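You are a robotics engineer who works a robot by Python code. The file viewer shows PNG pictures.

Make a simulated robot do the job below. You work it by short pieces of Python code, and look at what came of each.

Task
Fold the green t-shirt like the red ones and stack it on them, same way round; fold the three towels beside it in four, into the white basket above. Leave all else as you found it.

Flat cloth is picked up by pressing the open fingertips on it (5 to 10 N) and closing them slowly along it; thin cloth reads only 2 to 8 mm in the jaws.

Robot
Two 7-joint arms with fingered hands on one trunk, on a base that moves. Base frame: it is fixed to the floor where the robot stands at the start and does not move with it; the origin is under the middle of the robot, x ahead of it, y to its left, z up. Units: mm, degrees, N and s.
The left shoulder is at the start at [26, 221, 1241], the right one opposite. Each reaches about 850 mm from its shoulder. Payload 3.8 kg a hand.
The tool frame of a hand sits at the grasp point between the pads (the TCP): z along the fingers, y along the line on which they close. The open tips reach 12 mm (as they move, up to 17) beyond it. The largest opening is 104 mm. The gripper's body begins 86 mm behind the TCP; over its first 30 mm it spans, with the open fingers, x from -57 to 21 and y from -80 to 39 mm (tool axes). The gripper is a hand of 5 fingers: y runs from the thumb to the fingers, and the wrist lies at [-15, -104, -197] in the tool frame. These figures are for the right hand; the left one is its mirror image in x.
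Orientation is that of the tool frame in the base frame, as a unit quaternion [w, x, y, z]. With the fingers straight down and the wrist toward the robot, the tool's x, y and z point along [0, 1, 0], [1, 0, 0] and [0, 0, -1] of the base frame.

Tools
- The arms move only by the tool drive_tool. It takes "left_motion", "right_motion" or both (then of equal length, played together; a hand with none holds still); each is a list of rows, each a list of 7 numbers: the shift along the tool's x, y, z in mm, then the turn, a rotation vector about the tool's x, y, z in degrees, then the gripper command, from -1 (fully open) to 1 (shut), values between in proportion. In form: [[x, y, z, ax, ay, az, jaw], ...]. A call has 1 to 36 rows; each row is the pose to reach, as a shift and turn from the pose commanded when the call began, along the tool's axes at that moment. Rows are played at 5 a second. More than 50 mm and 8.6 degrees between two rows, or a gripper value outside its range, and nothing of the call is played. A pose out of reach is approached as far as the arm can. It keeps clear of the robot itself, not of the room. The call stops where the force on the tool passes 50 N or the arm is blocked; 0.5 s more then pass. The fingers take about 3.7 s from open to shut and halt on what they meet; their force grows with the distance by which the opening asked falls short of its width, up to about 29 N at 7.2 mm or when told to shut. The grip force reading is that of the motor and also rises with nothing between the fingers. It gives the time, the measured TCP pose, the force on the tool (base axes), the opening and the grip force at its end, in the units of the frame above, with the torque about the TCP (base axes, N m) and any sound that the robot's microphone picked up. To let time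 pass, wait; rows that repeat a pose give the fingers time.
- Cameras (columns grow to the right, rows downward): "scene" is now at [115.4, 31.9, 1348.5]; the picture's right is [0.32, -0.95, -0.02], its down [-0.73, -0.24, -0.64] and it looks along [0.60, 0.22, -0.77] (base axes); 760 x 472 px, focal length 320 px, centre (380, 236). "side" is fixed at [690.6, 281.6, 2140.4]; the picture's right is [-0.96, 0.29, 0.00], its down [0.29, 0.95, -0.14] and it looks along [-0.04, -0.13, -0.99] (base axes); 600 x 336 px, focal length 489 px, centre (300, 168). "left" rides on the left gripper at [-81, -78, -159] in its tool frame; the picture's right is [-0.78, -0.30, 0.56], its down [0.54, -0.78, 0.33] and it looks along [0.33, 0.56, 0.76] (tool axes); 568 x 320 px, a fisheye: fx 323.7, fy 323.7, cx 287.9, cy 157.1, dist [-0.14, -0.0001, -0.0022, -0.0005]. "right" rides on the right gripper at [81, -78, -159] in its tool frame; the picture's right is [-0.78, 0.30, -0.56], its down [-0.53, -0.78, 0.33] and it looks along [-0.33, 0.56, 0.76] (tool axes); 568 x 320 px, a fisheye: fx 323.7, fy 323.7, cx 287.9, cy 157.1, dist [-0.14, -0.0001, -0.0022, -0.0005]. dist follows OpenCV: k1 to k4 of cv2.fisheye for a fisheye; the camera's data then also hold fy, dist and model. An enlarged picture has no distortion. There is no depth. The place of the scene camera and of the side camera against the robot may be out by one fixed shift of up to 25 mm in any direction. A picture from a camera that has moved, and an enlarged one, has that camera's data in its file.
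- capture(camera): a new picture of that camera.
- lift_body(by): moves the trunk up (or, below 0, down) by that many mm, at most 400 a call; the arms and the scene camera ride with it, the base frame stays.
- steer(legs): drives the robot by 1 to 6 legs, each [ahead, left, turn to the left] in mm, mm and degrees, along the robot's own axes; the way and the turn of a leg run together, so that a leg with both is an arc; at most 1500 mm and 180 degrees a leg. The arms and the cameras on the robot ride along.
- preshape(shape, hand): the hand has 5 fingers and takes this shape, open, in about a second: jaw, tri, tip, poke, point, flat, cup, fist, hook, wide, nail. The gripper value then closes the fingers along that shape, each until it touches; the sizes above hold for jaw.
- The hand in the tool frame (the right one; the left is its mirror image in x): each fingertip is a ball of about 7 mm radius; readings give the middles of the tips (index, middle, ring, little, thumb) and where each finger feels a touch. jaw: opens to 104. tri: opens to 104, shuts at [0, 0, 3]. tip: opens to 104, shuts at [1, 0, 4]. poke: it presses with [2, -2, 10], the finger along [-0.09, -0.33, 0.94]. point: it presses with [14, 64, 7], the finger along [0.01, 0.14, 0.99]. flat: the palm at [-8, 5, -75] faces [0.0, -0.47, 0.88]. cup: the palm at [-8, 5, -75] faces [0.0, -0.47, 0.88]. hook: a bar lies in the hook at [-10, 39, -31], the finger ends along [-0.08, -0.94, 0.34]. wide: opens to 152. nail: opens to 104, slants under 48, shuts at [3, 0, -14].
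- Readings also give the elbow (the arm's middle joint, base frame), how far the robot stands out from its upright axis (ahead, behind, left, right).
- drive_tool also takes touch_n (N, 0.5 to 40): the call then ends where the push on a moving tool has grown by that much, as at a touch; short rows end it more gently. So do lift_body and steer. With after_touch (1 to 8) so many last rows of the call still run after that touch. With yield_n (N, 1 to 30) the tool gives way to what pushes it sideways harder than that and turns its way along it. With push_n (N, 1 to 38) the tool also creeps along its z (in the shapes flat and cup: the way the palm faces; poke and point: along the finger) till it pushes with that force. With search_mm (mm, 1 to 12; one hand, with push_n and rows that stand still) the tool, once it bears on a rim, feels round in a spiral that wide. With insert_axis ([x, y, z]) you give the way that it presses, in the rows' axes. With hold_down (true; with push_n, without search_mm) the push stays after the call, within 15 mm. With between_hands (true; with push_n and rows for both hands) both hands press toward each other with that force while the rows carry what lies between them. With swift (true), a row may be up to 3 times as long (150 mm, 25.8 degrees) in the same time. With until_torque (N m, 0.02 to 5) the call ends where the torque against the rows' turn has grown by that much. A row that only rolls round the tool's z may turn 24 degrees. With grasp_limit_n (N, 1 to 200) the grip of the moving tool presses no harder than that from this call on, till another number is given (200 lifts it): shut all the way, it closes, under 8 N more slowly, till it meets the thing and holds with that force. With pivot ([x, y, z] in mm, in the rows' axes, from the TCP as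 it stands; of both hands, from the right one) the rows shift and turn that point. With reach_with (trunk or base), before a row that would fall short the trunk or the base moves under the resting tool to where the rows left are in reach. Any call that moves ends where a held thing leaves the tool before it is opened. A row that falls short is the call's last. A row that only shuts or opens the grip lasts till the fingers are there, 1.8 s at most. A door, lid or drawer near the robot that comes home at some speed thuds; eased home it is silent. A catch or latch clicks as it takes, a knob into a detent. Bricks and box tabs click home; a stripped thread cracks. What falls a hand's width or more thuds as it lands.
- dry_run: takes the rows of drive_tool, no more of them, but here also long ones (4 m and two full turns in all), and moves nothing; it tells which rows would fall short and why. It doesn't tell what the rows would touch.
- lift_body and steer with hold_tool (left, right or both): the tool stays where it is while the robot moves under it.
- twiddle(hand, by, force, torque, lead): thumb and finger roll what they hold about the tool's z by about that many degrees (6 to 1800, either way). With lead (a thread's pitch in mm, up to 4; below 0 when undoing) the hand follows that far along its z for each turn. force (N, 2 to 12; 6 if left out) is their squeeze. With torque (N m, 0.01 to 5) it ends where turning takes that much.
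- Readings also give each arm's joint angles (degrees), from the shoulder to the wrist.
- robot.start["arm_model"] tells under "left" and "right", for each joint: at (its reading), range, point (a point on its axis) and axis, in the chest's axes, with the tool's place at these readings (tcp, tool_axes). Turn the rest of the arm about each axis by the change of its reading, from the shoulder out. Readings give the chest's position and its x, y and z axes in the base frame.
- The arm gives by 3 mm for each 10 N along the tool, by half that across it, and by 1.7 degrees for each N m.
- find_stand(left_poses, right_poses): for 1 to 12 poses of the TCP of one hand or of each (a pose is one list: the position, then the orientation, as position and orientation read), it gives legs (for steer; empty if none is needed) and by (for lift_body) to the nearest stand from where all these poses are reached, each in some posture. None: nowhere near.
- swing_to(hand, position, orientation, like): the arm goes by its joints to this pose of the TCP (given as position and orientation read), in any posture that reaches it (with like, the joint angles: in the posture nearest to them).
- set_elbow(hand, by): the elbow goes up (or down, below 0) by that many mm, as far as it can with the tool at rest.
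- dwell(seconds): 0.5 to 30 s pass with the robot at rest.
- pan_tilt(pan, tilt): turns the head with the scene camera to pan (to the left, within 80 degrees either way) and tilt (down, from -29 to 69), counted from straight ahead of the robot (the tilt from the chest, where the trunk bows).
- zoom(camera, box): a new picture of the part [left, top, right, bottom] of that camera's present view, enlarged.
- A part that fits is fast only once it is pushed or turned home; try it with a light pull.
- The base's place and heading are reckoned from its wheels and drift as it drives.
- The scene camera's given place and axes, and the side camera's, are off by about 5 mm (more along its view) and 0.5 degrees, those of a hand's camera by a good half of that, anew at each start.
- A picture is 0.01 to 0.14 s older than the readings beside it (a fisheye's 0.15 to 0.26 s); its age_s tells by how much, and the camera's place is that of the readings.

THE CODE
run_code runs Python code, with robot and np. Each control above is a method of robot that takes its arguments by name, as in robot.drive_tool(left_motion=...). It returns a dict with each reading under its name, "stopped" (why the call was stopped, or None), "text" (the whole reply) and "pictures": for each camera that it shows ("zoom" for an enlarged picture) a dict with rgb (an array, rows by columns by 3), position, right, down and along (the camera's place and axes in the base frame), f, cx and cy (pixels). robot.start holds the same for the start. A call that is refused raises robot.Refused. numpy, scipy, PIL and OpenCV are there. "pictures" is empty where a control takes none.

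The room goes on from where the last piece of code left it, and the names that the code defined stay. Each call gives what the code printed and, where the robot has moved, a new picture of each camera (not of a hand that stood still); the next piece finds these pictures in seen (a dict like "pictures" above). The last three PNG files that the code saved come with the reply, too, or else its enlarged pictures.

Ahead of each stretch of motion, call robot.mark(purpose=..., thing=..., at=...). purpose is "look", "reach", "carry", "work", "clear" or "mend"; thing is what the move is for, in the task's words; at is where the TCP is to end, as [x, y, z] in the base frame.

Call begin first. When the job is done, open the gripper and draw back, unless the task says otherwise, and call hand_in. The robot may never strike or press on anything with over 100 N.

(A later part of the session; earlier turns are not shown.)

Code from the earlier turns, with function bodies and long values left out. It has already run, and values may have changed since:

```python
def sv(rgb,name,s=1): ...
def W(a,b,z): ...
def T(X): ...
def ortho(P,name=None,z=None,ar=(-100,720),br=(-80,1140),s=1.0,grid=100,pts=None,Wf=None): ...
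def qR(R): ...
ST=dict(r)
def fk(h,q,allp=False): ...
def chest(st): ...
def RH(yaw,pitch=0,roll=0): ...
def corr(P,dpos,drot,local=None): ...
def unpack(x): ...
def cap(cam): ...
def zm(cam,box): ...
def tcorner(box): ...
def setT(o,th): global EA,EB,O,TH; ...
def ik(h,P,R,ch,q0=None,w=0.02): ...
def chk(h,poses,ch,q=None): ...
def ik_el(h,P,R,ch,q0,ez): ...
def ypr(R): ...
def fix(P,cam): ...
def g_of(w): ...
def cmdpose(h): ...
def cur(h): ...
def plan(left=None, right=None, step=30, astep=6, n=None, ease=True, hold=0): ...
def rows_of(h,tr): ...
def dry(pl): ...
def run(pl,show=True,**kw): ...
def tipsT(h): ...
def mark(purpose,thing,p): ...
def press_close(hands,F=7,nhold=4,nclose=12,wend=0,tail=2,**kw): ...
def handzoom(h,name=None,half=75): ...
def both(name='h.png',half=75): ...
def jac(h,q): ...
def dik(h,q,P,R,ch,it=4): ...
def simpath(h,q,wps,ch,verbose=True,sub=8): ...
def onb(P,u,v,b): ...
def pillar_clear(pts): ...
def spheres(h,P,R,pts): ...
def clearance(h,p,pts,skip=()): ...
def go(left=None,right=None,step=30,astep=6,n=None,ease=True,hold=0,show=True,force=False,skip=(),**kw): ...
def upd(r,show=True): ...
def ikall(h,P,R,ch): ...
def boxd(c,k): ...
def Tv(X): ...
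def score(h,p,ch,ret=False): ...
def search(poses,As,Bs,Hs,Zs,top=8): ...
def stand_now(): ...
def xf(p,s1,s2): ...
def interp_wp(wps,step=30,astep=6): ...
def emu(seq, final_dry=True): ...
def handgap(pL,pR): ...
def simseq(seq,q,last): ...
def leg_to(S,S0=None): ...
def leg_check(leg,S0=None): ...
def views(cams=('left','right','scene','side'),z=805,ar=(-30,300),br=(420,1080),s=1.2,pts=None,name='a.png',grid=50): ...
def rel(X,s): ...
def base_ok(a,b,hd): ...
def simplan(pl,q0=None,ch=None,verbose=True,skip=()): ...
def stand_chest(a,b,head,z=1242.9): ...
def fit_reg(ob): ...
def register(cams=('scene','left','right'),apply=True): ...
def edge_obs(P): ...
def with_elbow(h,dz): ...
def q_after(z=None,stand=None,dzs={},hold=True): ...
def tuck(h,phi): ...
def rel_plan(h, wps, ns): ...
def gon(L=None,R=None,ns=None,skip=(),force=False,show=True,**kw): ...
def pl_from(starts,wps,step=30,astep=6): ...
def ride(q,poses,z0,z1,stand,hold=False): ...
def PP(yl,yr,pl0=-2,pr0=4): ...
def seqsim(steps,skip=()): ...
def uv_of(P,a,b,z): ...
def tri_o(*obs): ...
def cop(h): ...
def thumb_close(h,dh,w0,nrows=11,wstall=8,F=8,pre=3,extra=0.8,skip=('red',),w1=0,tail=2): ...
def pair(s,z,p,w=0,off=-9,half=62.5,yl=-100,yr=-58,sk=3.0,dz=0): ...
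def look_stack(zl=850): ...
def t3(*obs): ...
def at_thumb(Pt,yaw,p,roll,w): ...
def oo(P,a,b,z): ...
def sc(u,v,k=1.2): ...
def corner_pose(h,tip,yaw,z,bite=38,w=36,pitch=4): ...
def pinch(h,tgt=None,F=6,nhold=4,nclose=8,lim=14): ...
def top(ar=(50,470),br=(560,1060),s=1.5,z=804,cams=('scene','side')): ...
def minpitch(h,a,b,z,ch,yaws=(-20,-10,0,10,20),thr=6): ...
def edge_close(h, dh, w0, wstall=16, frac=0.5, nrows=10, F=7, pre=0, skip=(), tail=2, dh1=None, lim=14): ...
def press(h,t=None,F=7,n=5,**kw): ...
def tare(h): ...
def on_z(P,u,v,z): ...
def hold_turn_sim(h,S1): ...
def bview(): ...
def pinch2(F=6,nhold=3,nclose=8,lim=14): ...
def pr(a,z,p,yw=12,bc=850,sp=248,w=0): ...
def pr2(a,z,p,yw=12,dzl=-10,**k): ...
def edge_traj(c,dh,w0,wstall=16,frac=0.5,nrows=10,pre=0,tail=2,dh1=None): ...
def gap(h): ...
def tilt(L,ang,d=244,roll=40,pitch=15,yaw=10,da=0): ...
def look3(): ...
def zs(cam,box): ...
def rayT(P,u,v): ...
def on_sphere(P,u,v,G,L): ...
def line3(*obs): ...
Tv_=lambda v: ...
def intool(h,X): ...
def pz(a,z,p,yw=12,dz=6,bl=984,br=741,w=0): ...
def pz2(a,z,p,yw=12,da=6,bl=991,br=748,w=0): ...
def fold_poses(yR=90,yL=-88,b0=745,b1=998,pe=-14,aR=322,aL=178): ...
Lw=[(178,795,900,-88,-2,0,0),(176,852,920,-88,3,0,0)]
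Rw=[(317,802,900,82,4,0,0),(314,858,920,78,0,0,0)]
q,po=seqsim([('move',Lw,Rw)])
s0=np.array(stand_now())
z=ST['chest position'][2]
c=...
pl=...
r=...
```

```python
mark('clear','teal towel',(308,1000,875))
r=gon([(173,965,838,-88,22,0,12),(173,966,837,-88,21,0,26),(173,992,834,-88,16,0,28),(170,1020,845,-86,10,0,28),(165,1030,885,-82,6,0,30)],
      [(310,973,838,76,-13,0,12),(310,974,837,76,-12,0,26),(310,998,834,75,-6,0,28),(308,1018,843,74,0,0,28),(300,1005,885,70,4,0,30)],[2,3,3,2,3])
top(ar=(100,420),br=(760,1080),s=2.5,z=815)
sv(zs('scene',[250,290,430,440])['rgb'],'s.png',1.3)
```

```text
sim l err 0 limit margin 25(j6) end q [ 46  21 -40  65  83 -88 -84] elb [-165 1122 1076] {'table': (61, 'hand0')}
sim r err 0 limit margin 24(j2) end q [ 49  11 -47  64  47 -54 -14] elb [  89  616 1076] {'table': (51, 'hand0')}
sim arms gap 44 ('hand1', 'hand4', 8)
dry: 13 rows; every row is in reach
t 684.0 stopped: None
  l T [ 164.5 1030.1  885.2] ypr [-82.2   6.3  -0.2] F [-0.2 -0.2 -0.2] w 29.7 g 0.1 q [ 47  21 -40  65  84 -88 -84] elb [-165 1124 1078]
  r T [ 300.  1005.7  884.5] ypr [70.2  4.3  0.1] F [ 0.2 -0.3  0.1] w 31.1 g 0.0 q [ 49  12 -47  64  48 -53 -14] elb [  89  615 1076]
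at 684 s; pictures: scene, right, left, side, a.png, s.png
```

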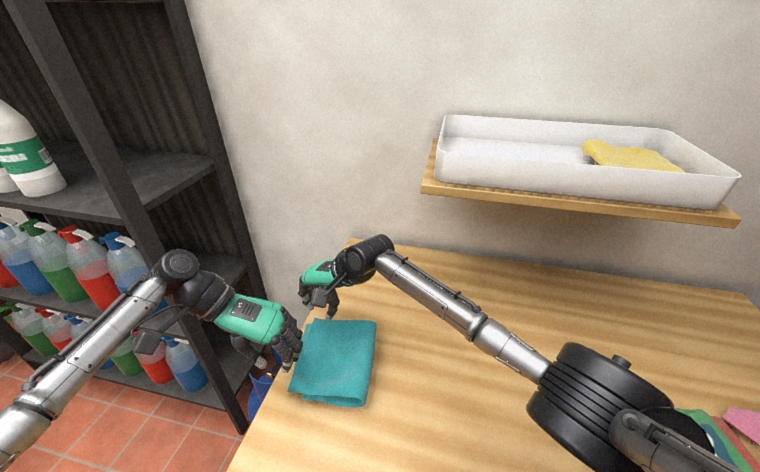

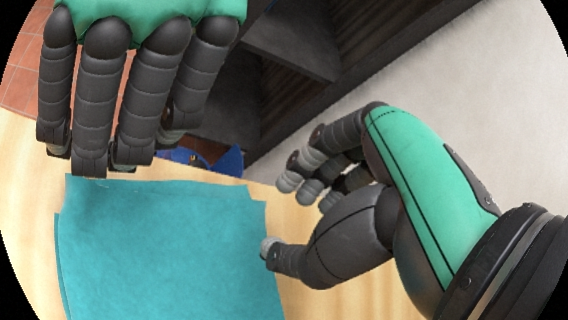

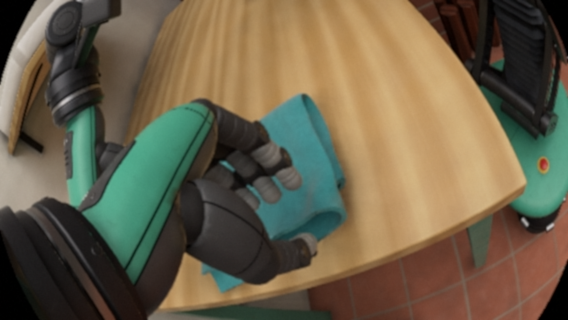

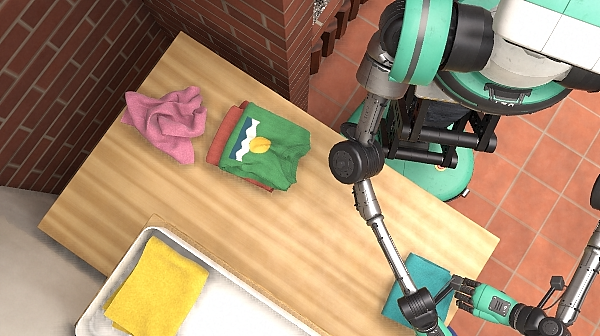

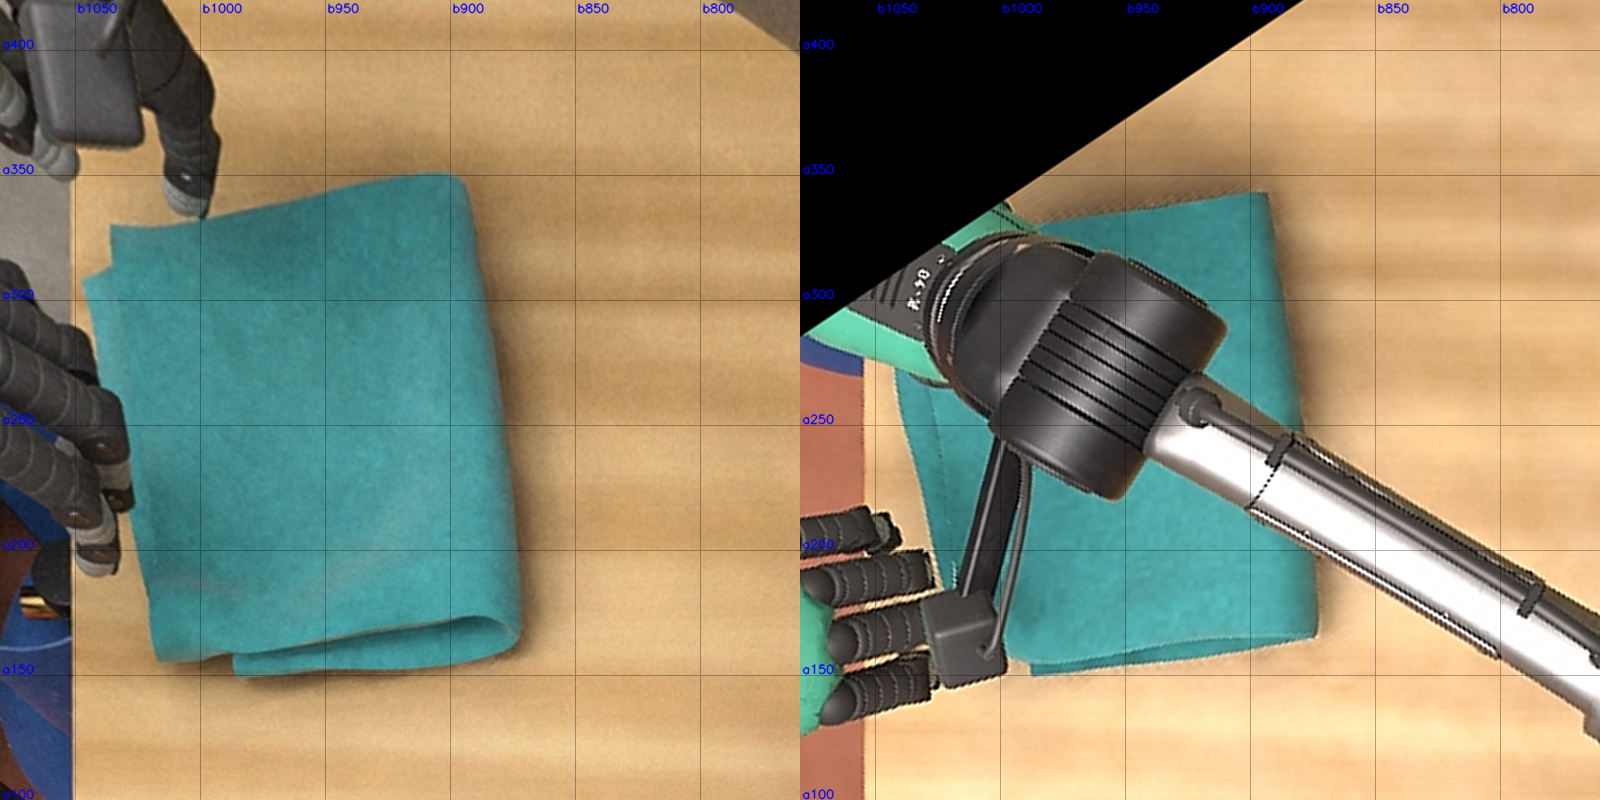

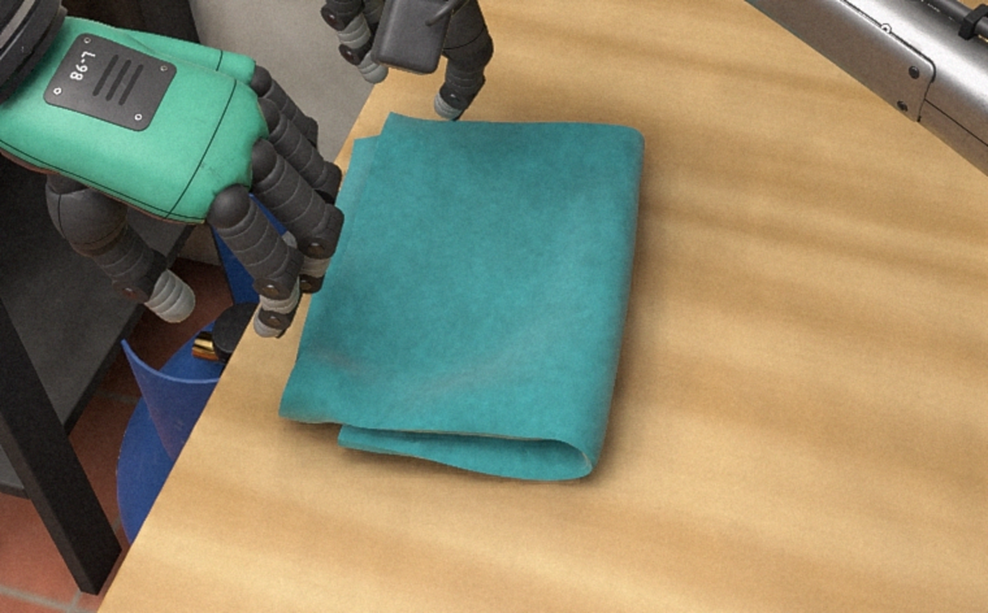

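```python
res=[]
for hd in (5,25):
  for z in (1260,1320,1380):
    ch=stand_chest(-243,745,hd,z=z)
    for yw in (90,80,70,-90,-80):
        if yw>0: ps=[(548,650,1300,yw,30,0,0),(548,600,1240,yw,22,0,0),(548,545,1175,yw,10,0,0)]
        else: ps=[(548,545,1300,yw,30,0,0),(548,590,1240,yw,22,0,0),(548,640,1175,yw,10,0,0)]
        for h in ('right','left'):
            s=[round(score(h,p,ch)) for p in ps]
            if max(s)>-50: print(hd,z,h,yw,s)
```

```text
at 684 s; pictures: none, as the robot has not moved
```

```python
for (a0,b0,hd) in ((-243,745,25),(-243,745,40),(-243,640,25),(-243,620,5)):
  for z in (1260,1380):
    ch=stand_chest(a0,b0,hd,z=z); print((a0,b0,hd,z),round(base_ok(a0,b0,hd)))
    for yw in (0,30,45,60,75,90):
        print('   ',yw,[[round(score('right',(a,560,1190,yw,p,ro,0),ch)) for p,ro in ((10,0),(30,0),(10,-20),(30,-20))] for a in (500,548)])
```

```text
(-243, 745, 25, 1260) 126
    0 [[34, 34, 36, 34], [38, 24, 36, 24]]
    30 [[36, 27, 37, 31], [29, 20, 36, 22]]
    45 [[35, 22, 37, 26], [17, 19, 36, 19]]
    60 [[23, 19, 37, 20], [-99, 8, 28, 18]]
    75 [[-99, -99, 33, 18], [-99, -99, 11, -99]]
    90 [[-99, -99, 18, -99], [-99, -99, -99, -99]]
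(-243, 745, 25, 1380) 126
    0 [[40, 34, 38, 34], [33, 24, 32, 24]]
    30 [[39, 27, 40, 31], [22, 20, 35, 22]]
    45 [[30, 22, 39, 26], [-99, 19, 30, 19]]
    60 [[15, 19, 37, 20], [-99, -99, 20, 18]]
    75 [[-99, -99, 27, 17], [-99, -99, -99, -99]]
    90 [[-99, -99, 2, -99], [-99, -99, -99, -99]]
(-243, 745, 40, 1260) 123
    0 [[37, 33, 30, 32], [38, 24, 36, 24]]
    30 [[38, 27, 38, 31], [38, 20, 36, 22]]
    45 [[38, 22, 38, 26], [32, 19, 36, 19]]
    60 [[35, 19, 37, 20], [18, 20, 36, 18]]
    75 [[23, 20, 36, 18], [-99, -99, 29, 20]]
    90 [[-99, -99, 32, 20], [-99, -99, 10, -99]]
(-243, 745, 40, 1380) 123
    0 [[37, 34, 37, 34], [38, 24, 36, 24]]
    30 [[39, 27, 39, 31], [38, 20, 36, 22]]
    45 [[38, 22, 39, 26], [29, 19, 36, 19]]
    60 [[33, 19, 37, 20], [12, 18, 36, 18]]
    75 [[19, 16, 36, 18], [-99, -99, 25, 12]]
    90 [[-99, -99, 29, 9], [-99, -99, -99, -99]]
(-243, 640, 25, 1260) 65
    0 [[18, 18, 18, 18], [18, 18, 18, 18]]
    30 [[18, 18, 18, 18], [18, 18, 18, 18]]
    45 [[18, 18, 18, 18], [18, 18, 18, 18]]
    60 [[18, 18, 18, 18], [-99, 18, 18, 18]]
    75 [[10, 18, 18, 18], [-99, -99, 18, 17]]
    90 [[-99, -99, 18, 16], [-99, -99, -99, -99]]
(-243, 640, 25, 1380) 65
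    0 [[13, 13, 13, 13], [13, 13, 13, 13]]
    30 [[13, 13, 13, 13], [13, 13, 13, 13]]
    45 [[13, 13, 13, 13], [8, 13, 13, 13]]
    60 [[13, 13, 13, 13], [-99, -99, 13, 13]]
    75 [[-99, -99, 13, 13], [-99, -99, -99, -99]]
    90 [[-99, -99, 13, -99], [-99, -99, -99, -99]]
(-243, 620, 5, 1260) 5
    0 [[3, 3, 3, 3], [-99, 3, -99, 3]]
    30 [[3, 3, 3, 3], [-99, 3, -99, 3]]
    45 [[-99, 3, 3, 3], [-99, -99, -99, 3]]
    60 [[-99, 3, 3, 3], [-99, -99, -99, -99]]
    75 [[-99, -99, -99, -99], [-99, -99, -99, -99]]
    90 [[-99, -99, -99, -99], [-99, -99, -99, -99]]
(-243, 620, 5, 1380) 5
    0 [[6, 6, -99, 6], [-99, 6, -99, -99]]
    30 [[-99, 6, 6, 6], [-99, -99, -99, 6]]
    45 [[-99, 6, 6, 6], [-99, -99, -99, -99]]
    60 [[-99, -99, -99, 6], [-99, -99, -99, -99]]
    75 [[-99, -99, -99, -99], [-99, -99, -99, -99]]
    90 [[-99, -99, -99, -99], [-99, -99, -99, -99]]
at 684 s; pictures: none, as the robot has not moved
```

```python
res=[]
for hd in (25,33,42):
  for z in (1200,1260,1320):
    ch=stand_chest(-243,745,hd,z=z)
    for ro in (-10,-20,-30):
      for nm,bs,pp in (('mid',(640,595,540),(20,16,8)),('left',(780,735,682),(20,16,8)),('midrev',(545,590,645),(0,-5,-10)),('leftrev',(685,735,788),(0,-5,-10))):
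        s=[round(score('right',(528,b,z_,88,p,ro,0),ch)) for b,z_,p in zip(bs,(1290,1235,1172),pp)]
        res.append((min(s),nm,hd,z,ro,s))
for nm in ('mid','left','midrev','leftrev'):
    for r_ in sorted([x for x in res if x[1]==nm],reverse=True)[:8]: print(r_)
    print([x for x in res if x[1]==nm and x[2]==25 and x[3]==1260])
```

```text
(28, 'mid', 42, 1320, -30, [32, 34, 28])
(28, 'mid', 42, 1260, -30, [30, 33, 28])
(26, 'mid', 42, 1200, -30, [26, 30, 28])
(24, 'mid', 33, 1320, -30, [24, 27, 28])
(23, 'mid', 42, 1320, -20, [23, 24, 25])
(23, 'mid', 33, 1260, -30, [23, 27, 28])
(20, 'mid', 42, 1260, -20, [20, 23, 25])
(18, 'mid', 33, 1200, -30, [18, 25, 28])
[(-99, 'mid', 25, 1260, -10, [-99, -99, -99]), (-99, 'mid', 25, 1260, -20, [-99, -99, -99]), (10, 'mid', 25, 1260, -30, [10, 17, 23])]
(28, 'left', 42, 1320, -30, [35, 39, 28])
(28, 'left', 42, 1260, -30, [34, 39, 28])
(28, 'left', 42, 1200, -30, [31, 37, 28])
(27, 'left', 42, 1320, -20, [27, 31, 33])
(26, 'left', 33, 1320, -30, [26, 31, 28])
(26, 'left', 33, 1260, -30, [26, 32, 28])
(25, 'left', 42, 1260, -20, [25, 31, 33])
(22, 'left', 33, 1200, -30, [22, 31, 28])
[(-99, 'left', 25, 1260, -10, [-99, -99, -99]), (-99, 'left', 25, 1260, -20, [-99, -99, 15]), (12, 'left', 25, 1260, -30, [12, 22, 28])]
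(34, 'midrev', 42, 1320, -30, [34, 41, 37])
(30, 'midrev', 42, 1260, -30, [30, 37, 37])
(27, 'midrev', 33, 1320, -30, [27, 35, 37])
(23, 'midrev', 33, 1260, -30, [23, 34, 37])
(22, 'midrev', 42, 1200, -30, [22, 29, 37])
(21, 'midrev', 42, 1320, -20, [21, 31, 36])
(16, 'midrev', 25, 1320, -30, [16, 26, 30])
(15, 'midrev', 42, 1260, -20, [15, 29, 36])
[(-99, 'midrev', 25, 1260, -10, [-99, -99, -99]), (-99, 'midrev', 25, 1260, -20, [-99, -99, 17]), (12, 'midrev', 25, 1260, -30, [12, 26, 32])]
(37, 'leftrev', 42, 1320, -30, [39, 42, 37])
(36, 'leftrev', 42, 1260, -30, [36, 41, 37])
(31, 'leftrev', 42, 1200, -30, [31, 38, 37])
(31, 'leftrev', 33, 1320, -30, [31, 34, 32])
(29, 'leftrev', 33, 1260, -30, [29, 33, 34])
(28, 'leftrev', 42, 1320, -20, [28, 32, 31])
(25, 'leftrev', 42, 1260, -20, [25, 31, 32])
(24, 'leftrev', 33, 1200, -30, [24, 31, 34])
[(-99, 'leftrev', 25, 1260, -10, [-99, -99, -99]), (-99, 'leftrev', 25, 1260, -20, [-99, -99, -99]), (18, 'leftrev', 25, 1260, -30, [18, 24, 23])]
at 684 s; pictures: none, as the robot has not moved
```

```python
Rw=[(285,960,890,78,8,-6,34),(262,905,880,90,12,-16,40),(254,897,850,94,14,-22,40)]
Lw=[(168,1060,905,-66,4,0,30),(180,1085,930,-42,2,0,32),(190,1095,940,-30,2,0,34)]
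carry=[(256,890,900,94,14,-22,0),(265,850,1050,90,14,-22,0),(285,780,1250,84,18,-24,0),(320,730,1352,82,20,-26,0),(430,705,1352,84,20,-28,0),(528,690,1320,88,20,-30,0)]
lay=[(528,672,1268,88,20,-30,0),(528,620,1228,88,18,-29,0),(528,570,1192,88,14,-28,0),(528,542,1172,88,10,-26,0)]
q,po=seqsim([('move',Lw,Rw),('move',None,[(254,897,820,94,14,-22,40)]),('move',None,carry),('move',None,lay)])
```

```text
-- move 
sim l err 0 limit margin 26(j6) end q [ 39  33 -34  89  64 -69 -28] elb [-223 1159 1073] {}
sim r err 0 limit margin 34(j2) end q [ 28  38 -48  94  63 -34 -51] elb [  56  461 1052] {}
sim arms gap 48 ('hand0', 'hand0', 2)
-- move 
sim r err 0 limit margin 50(j4) end q [ 28  36 -50  89  66 -31 -56] elb [  51  467 1045] {'table': (49, 'hand0')}
sim l err 0 limit margin 45(j6) end q [ 39  33 -34  89  64 -69 -28] elb [-223 1159 1073] {}
-- move 
sim r err 0 limit margin 20(j4) end q [101  33 -30  22  83 -85 -90] elb [ 158  527 1328] {'table': (49, 'hand0')}
sim l err 0 limit margin 45(j6) end q [ 39  33 -34  89  64 -69 -28] elb [-223 1159 1073] {}
-- move 
sim r err 0 limit margin 20(j4) end q [ 80  49 -27  35  86 -87 -95] elb [ 146  446 1245] {'shelf': (67, 'hand0'), 'basket': (50, 'hand3')}
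sim l err 0 limit margin 45(j6) end q [ 39  33 -34  89  64 -69 -28] elb [-223 1159 1073] {}
at 684 s; pictures: none, as the robot has not moved
```

```python
mark('reach','teal towel',(254,897,850))
r=go(Lw,Rw,astep=7)
print(tipsT('right').round())
Pr=handzoom('right',half=100); sv(Pr['rgb'],'h.png',1.4)
sv(np.hstack([ortho(Pr,None,z=z_,ar=(170,340),br=(830,980),s=4,grid=20) for z_ in (802,815)]),'b.png')
top(ar=(100,420),br=(760,1080),s=2.5,z=815)
```

```text
sim l err 0 limit margin 28(j6) end q [ 40  33 -34  89  64 -69 -28] elb [-223 1158 1073] {}
sim r err 0 limit margin 37(j2) end q [ 29  38 -48  94  64 -34 -51] elb [  54  461 1051] {}
sim arms gap 48 ('hand0', 'hand0', 1)
dry: 9 rows; every row is in reach
t 686.4 stopped: None
  l T [ 189.7 1095.4  939.9] ypr [-29.8   2.   -0.1] F [-0.6 -0.3  0.3] w 33.8 g 0.1 q [ 39  32 -33  89  63 -70 -28] elb [-223 1156 1072]
  r T [253.5 896.3 850.6] ypr [ 94.   13.9 -21.9] F [ 0.  -0.3  0. ] w 40.2 g 0.1 q [ 29  38 -48  94  64 -34 -51] elb [  54  461 1052]
[[244. 923. 851.]
 [260. 925. 857.]
 [275. 925. 866.]
 [284. 925. 884.]
 [260. 870. 842.]]
at 686 s; pictures: scene, right, left, side, h.png, b.png, a.png
```

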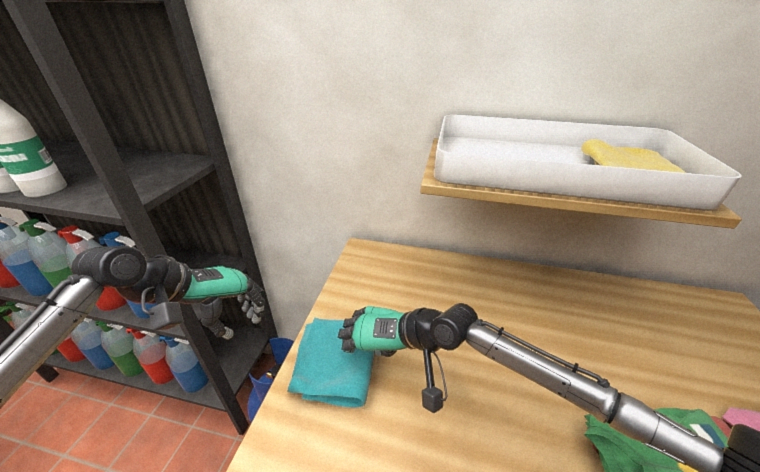

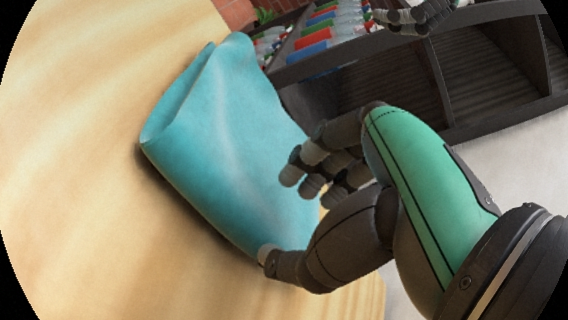

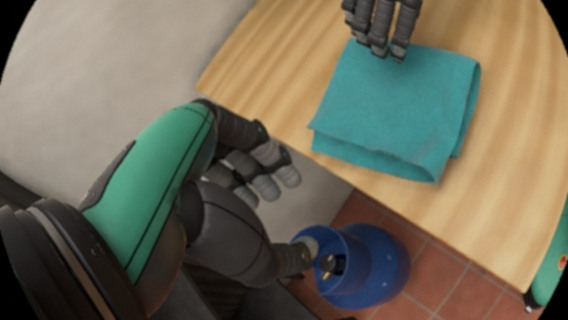

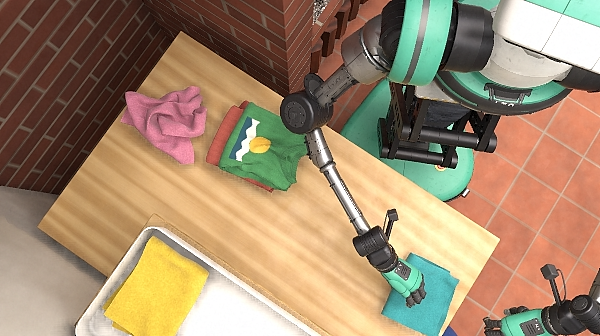

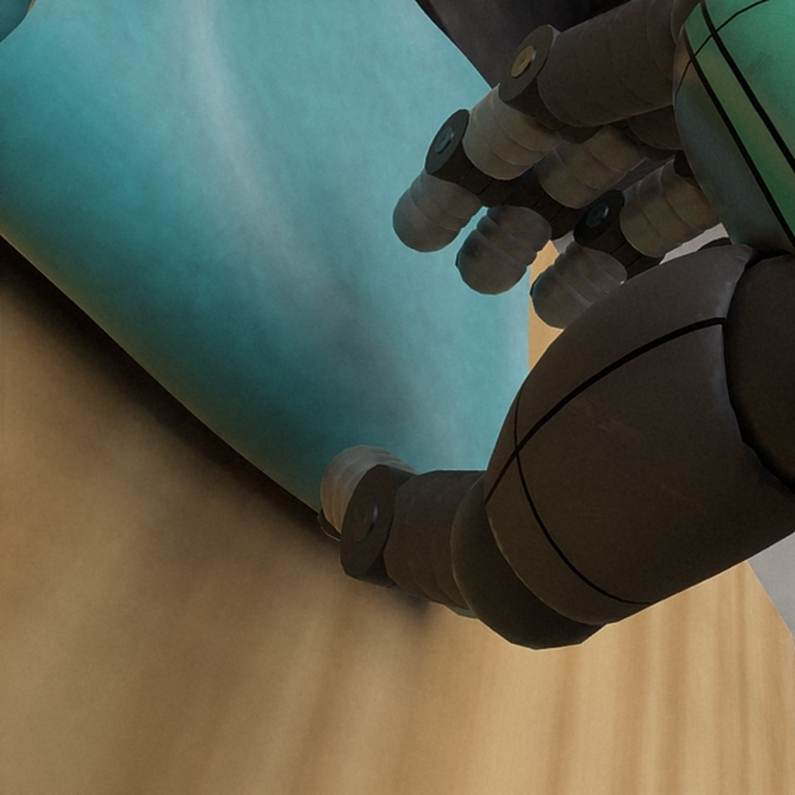

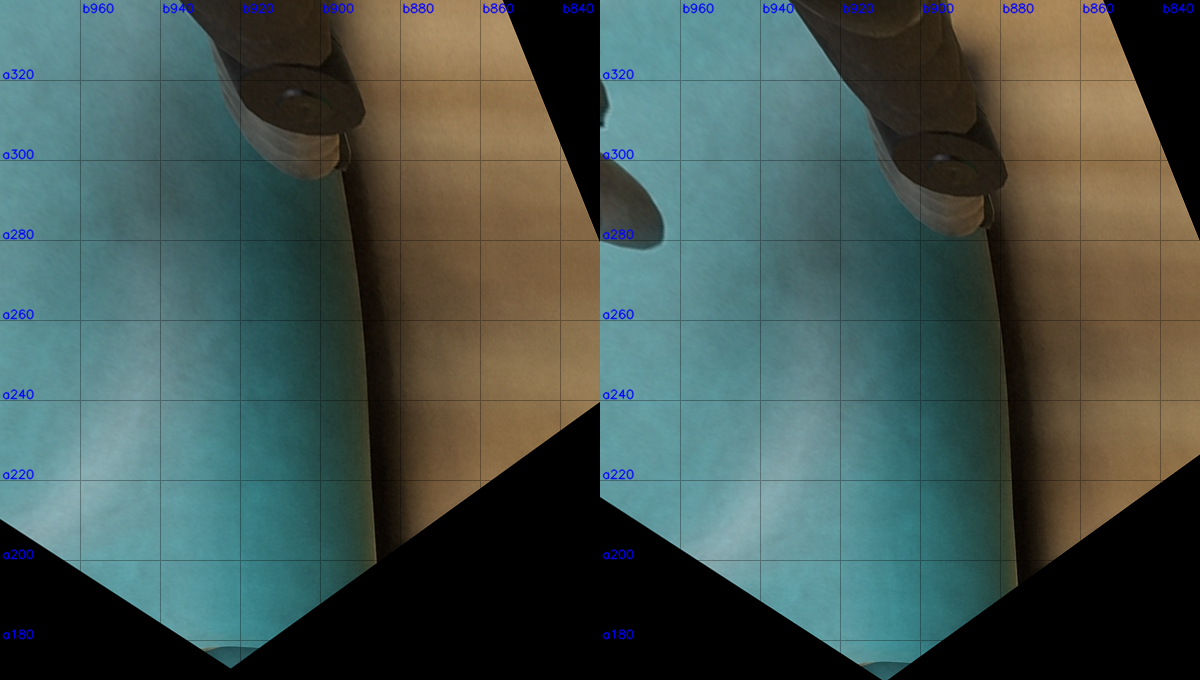

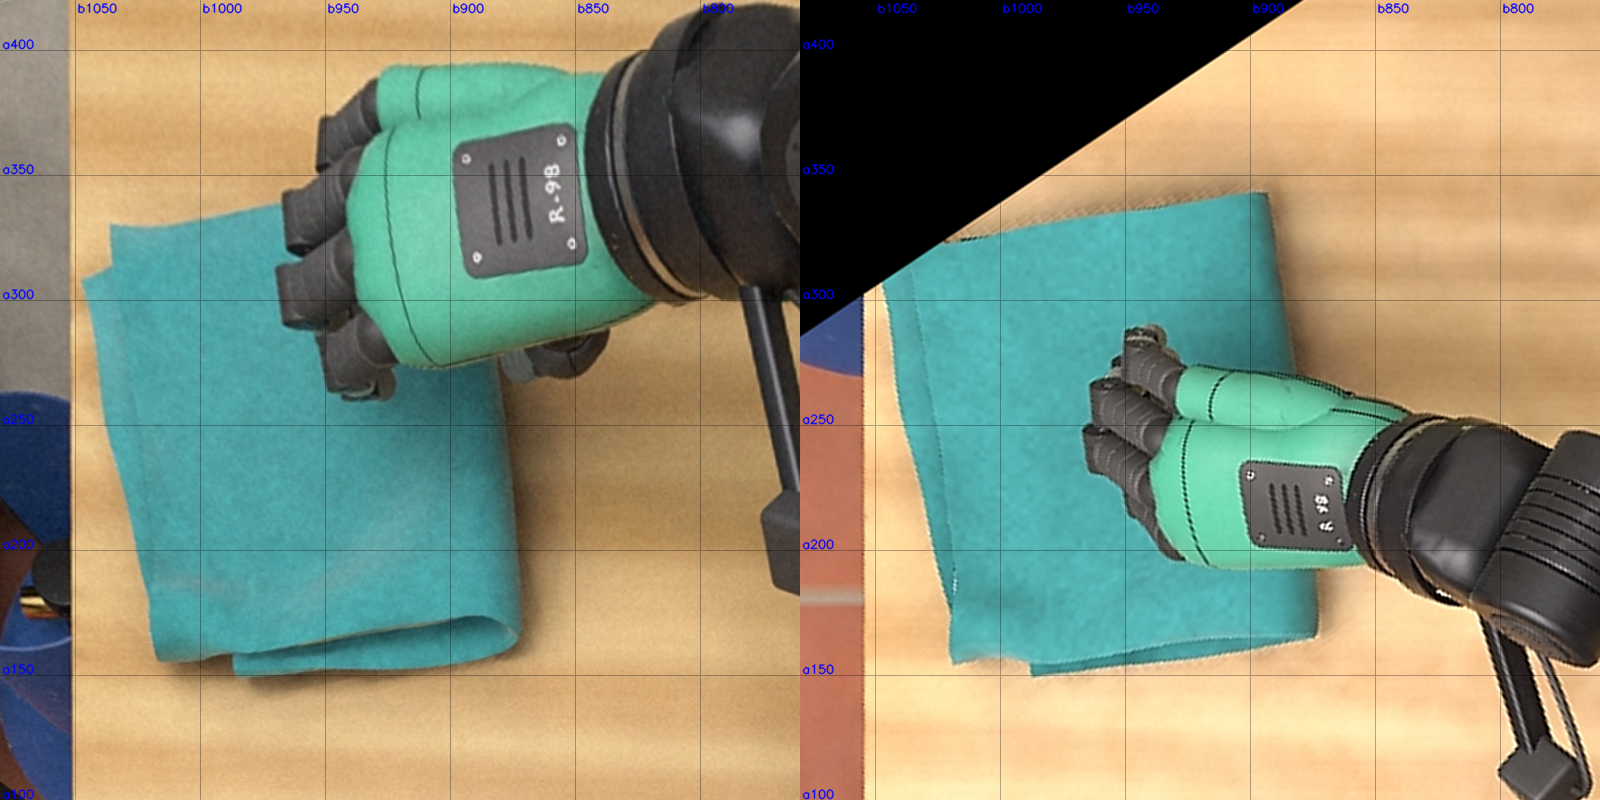

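```python
mark('reach','teal towel',(252,893,818))
r=go(None,[(251,895,822,93,17.8,-22,40)],step=12,show=False); tare('right'); print(tipsT('right').round())
tr=edge_traj(cur('right'),16.5,40,wstall=16,frac=0.55,nrows=10,pre=4,tail=2,dh1=12.5); print(tr[[0,-1]].round(1))
ok,_=simplan({'right':tr}); assert ok
r=run({'right':tr},push_n=7,grasp_limit_n=14)
print(tipsT('right').round(),gap('right'))
handzoom('right','h.png',half=95)
Pl=cap('left'); sv(zs('left',[280,0,510,200])['rgb'],'b.png',1.4)
top(ar=(100,420),br=(760,1080),s=2.5,z=815)
```

```text
sim r err 0 limit margin 50(j4) end q [ 26  37 -49  89  74 -28 -63] elb [  46  460 1045] {'table': (48, 'hand3')}
dry: 4 rows; every row is in reach
[[242. 921. 825.]
 [258. 923. 831.]
 [273. 922. 840.]
 [282. 922. 858.]
 [257. 870. 813.]]
[[251.1 895.3 822.   93.   17.8 -21.9  40. ]
 [250.3 896.  820.   93.   24.6 -21.9   0. ]]
sim r err 0 limit margin 55(j4) end q [ 23  36 -45  85  94 -28 -86] elb [  34  461 1036] {'table': (37, 'hand3')}
t 691.4 stopped: None
  l T [ 189.1 1095.4  940.2] ypr [-29.9   2.1  -0. ] F [-0.6 -0.   0.2] w 33.8 g 0.0 q [ 39  32 -33  89  63 -70 -28] elb [-223 1156 1072]
  r T [251.8 899.  819.9] ypr [ 92.8  25.1 -22. ] F [0.  0.  8.1] w 14.3 g 13.8 q [ 23  35 -44  84  94 -28 -87] elb [  34  465 1034]
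[[244. 917. 821.]
 [260. 914. 827.]
 [276. 908. 834.]
 [286. 906. 850.]
 [252. 894. 818.]] [10.7  8.8]
at 691 s; pictures: scene, right, side, h.png, b.png, a.png
```

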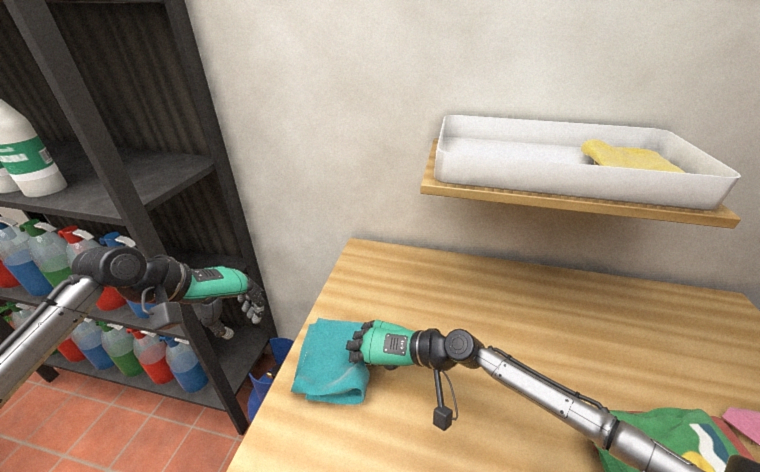

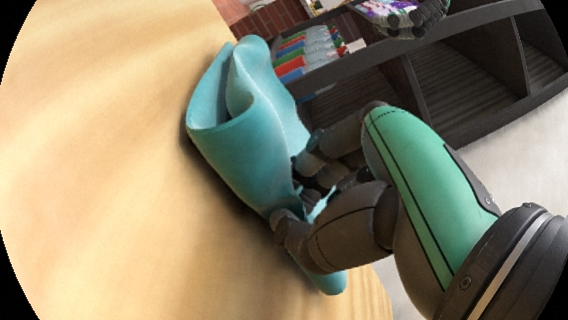

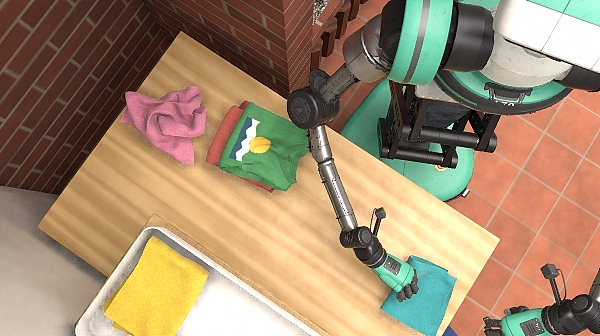

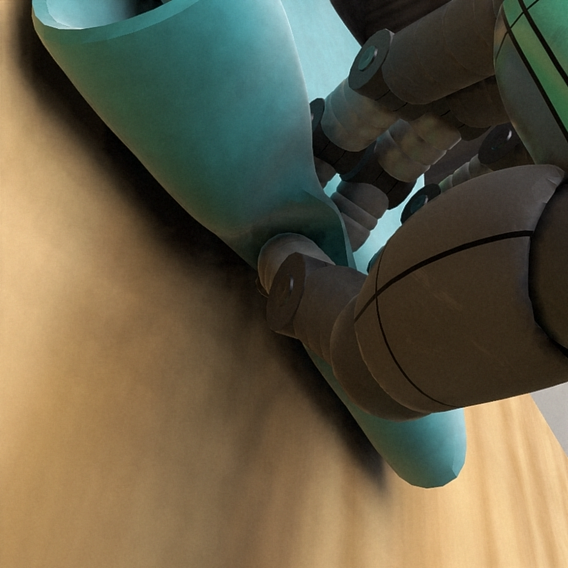

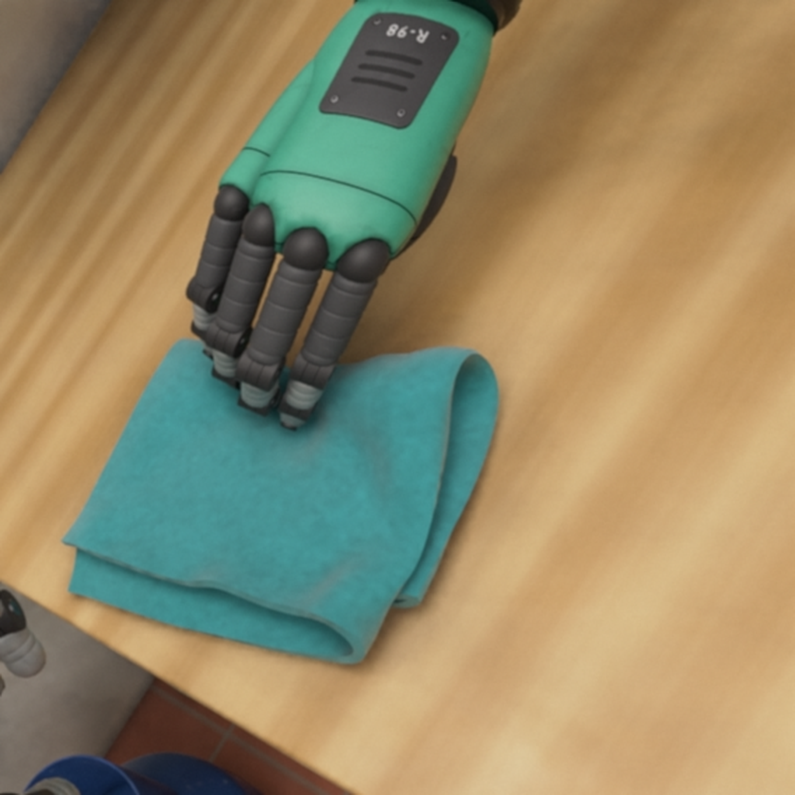

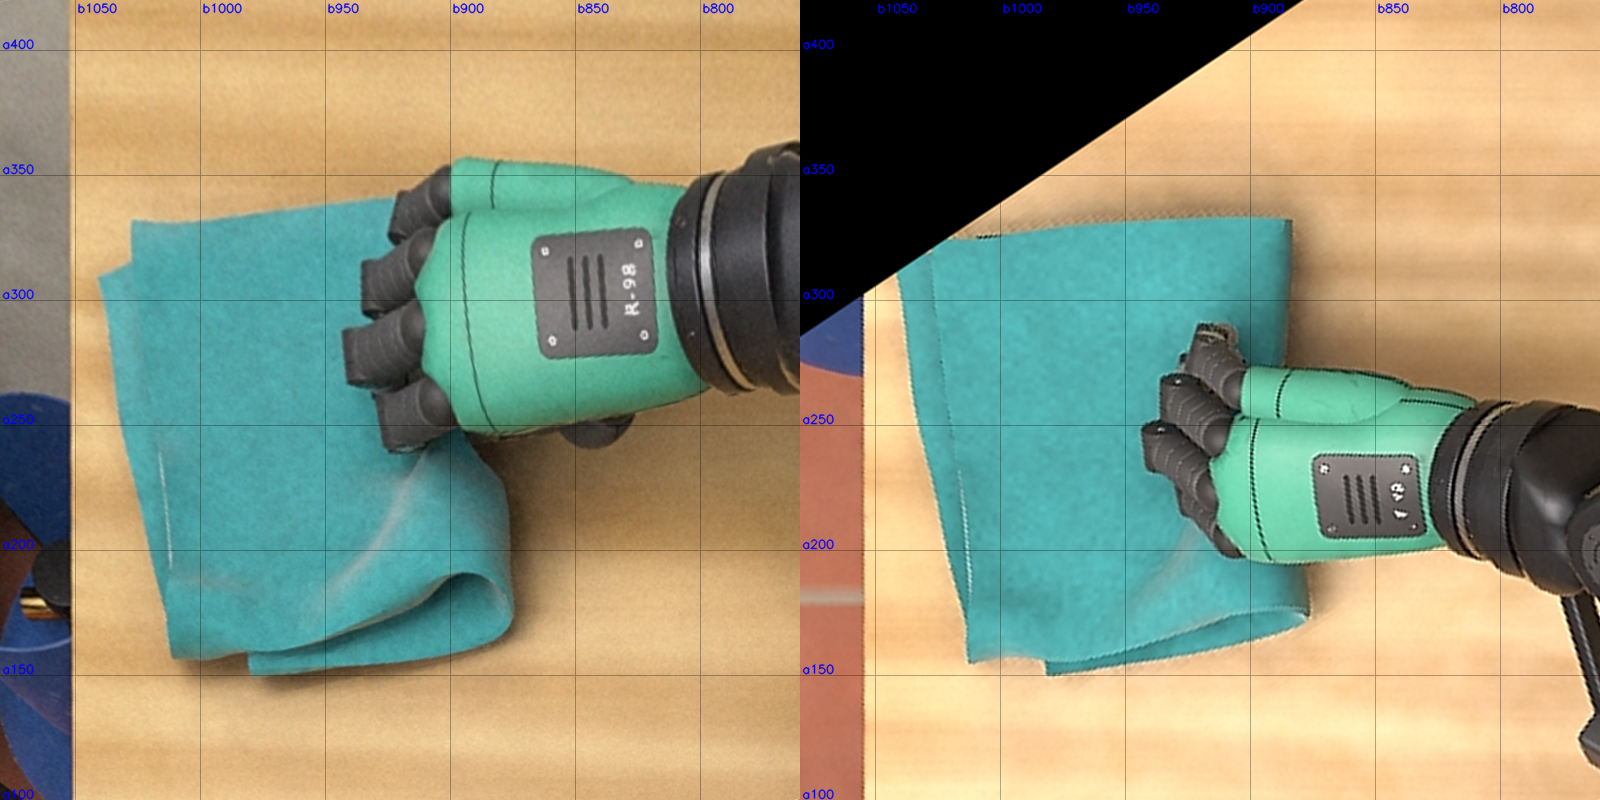

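```python
mark('carry','teal towel',(262,880,1000))
r=go(None,[(252,915,870,93,22,-22,0),(254,920,935,92,16,-22,0),(262,890,1010,90,12,-22,0)],step=22)
print(gap('right'),ST['right_width'])
sv(zs('scene',[250,220,470,420])['rgb'],'s.png',1.3)
sv(np.hstack([cap('left')['rgb'],cap('right')['rgb']]),'h.png',1.6)
```

```text
sim r err 0 limit margin 33(j4) end q [ 42  45 -44 111  59 -53 -27] elb [  94  448 1103] {'table': (45, 'hand3')}
dry: 11 rows; every row is in reach
t 694.0 stopped: None
  l T [ 189.8 1095.4  939.9] ypr [-29.9   2.   -0.1] F [-0.7 -0.2  0.3] w 33.8 g 0.1 q [ 39  32 -33  89  63 -70 -28] elb [-223 1156 1072]
  r T [ 261.9  890.  1007.3] ypr [ 90.   11.5 -22. ] F [-0.  -0.6 -0.5] w 12.4 g 14.4 q [ 40  43 -42 111  58 -54 -28] elb [  91  452 1096]
[7.4 8.9] 12.4
at 695 s; pictures: scene, right, side, s.png, h.png
```

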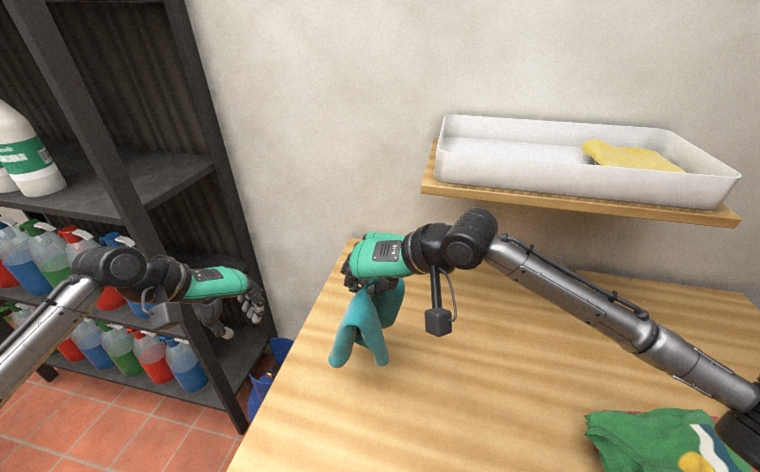

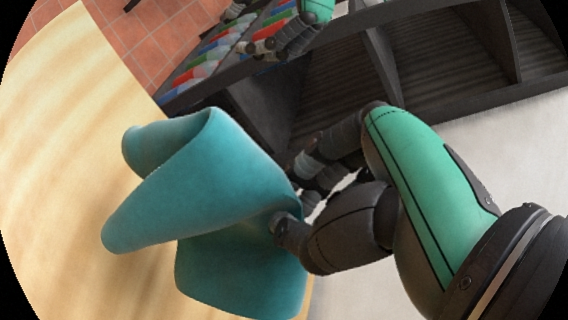

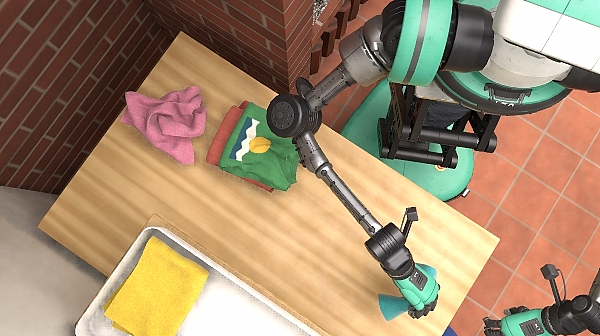

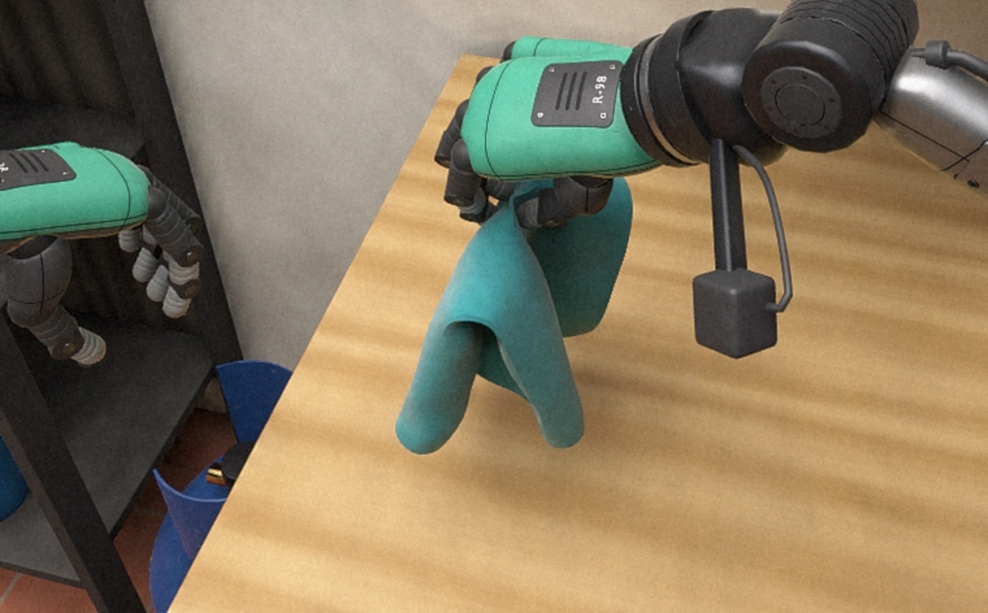

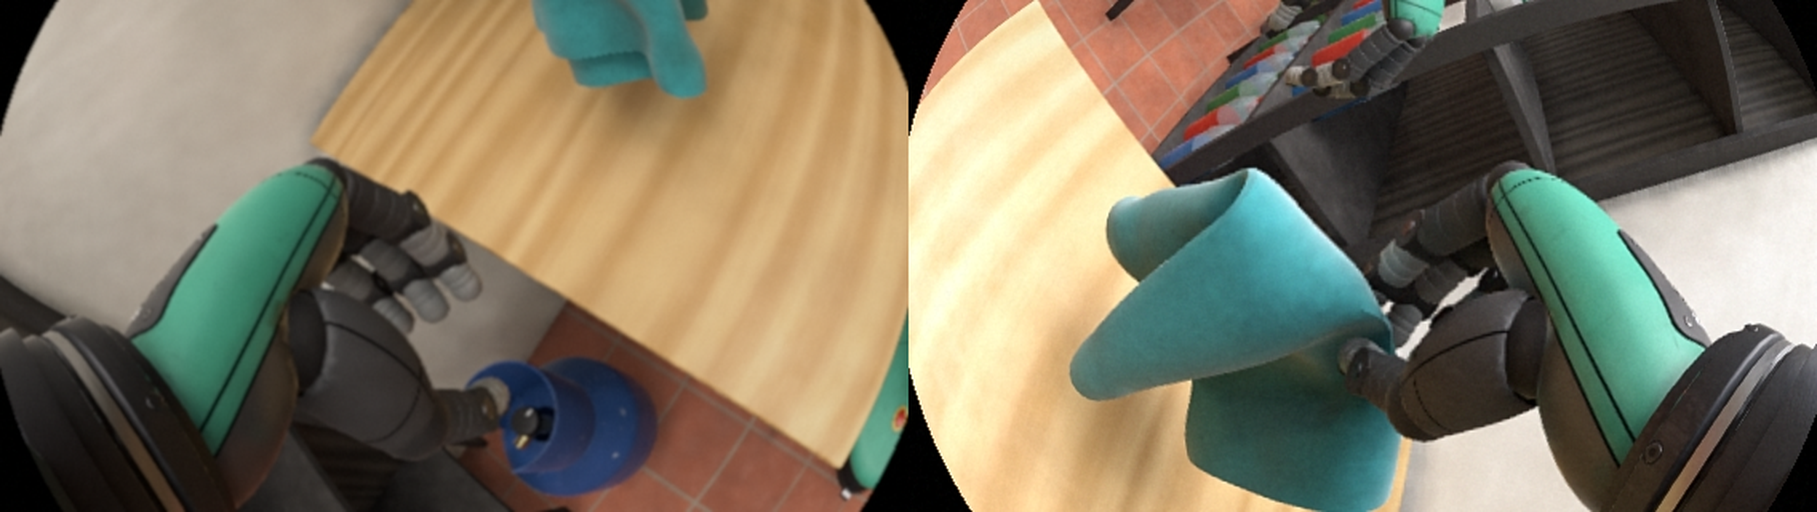

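```python
PS=zs('scene',[250,220,470,420]); PR=cap('right'); PD=zs('side',[360,250,460,336]); PL=cap('left')
print('near R',t3((PS,563/1.3,440/1.3),(PR,110,243)))
print('near L',t3((PS,420/1.3,445/1.3),(PR,130,145)))
print('far bot',t3((PS,563/1.3,336/1.3),(PR,180,288)))
print('near top',t3((PS,468/1.3,321/1.3),(PR,212,107)))
sv(PD['rgb'],'a.png',1.6); sv(zs('right',[80,80,340,320])['rgb'],'h.png',1.4); sv(zs('left',[310,0,470,90])['rgb'],'b.png',1.4)
```

```text
near R (array([230.9, 855.6, 851.6]), array([2.2, 2.2]))
near L (array([192.5, 931.4, 878.7]), array([2.7, 2.7]))
far bot (array([366.1, 884. , 782.6]), array([6.6, 6.6]))
near top (array([ 180.1,  891.3, 1013. ]), array([1.7, 1.7]))
at 696 s; pictures: a.png, h.png, b.png
```

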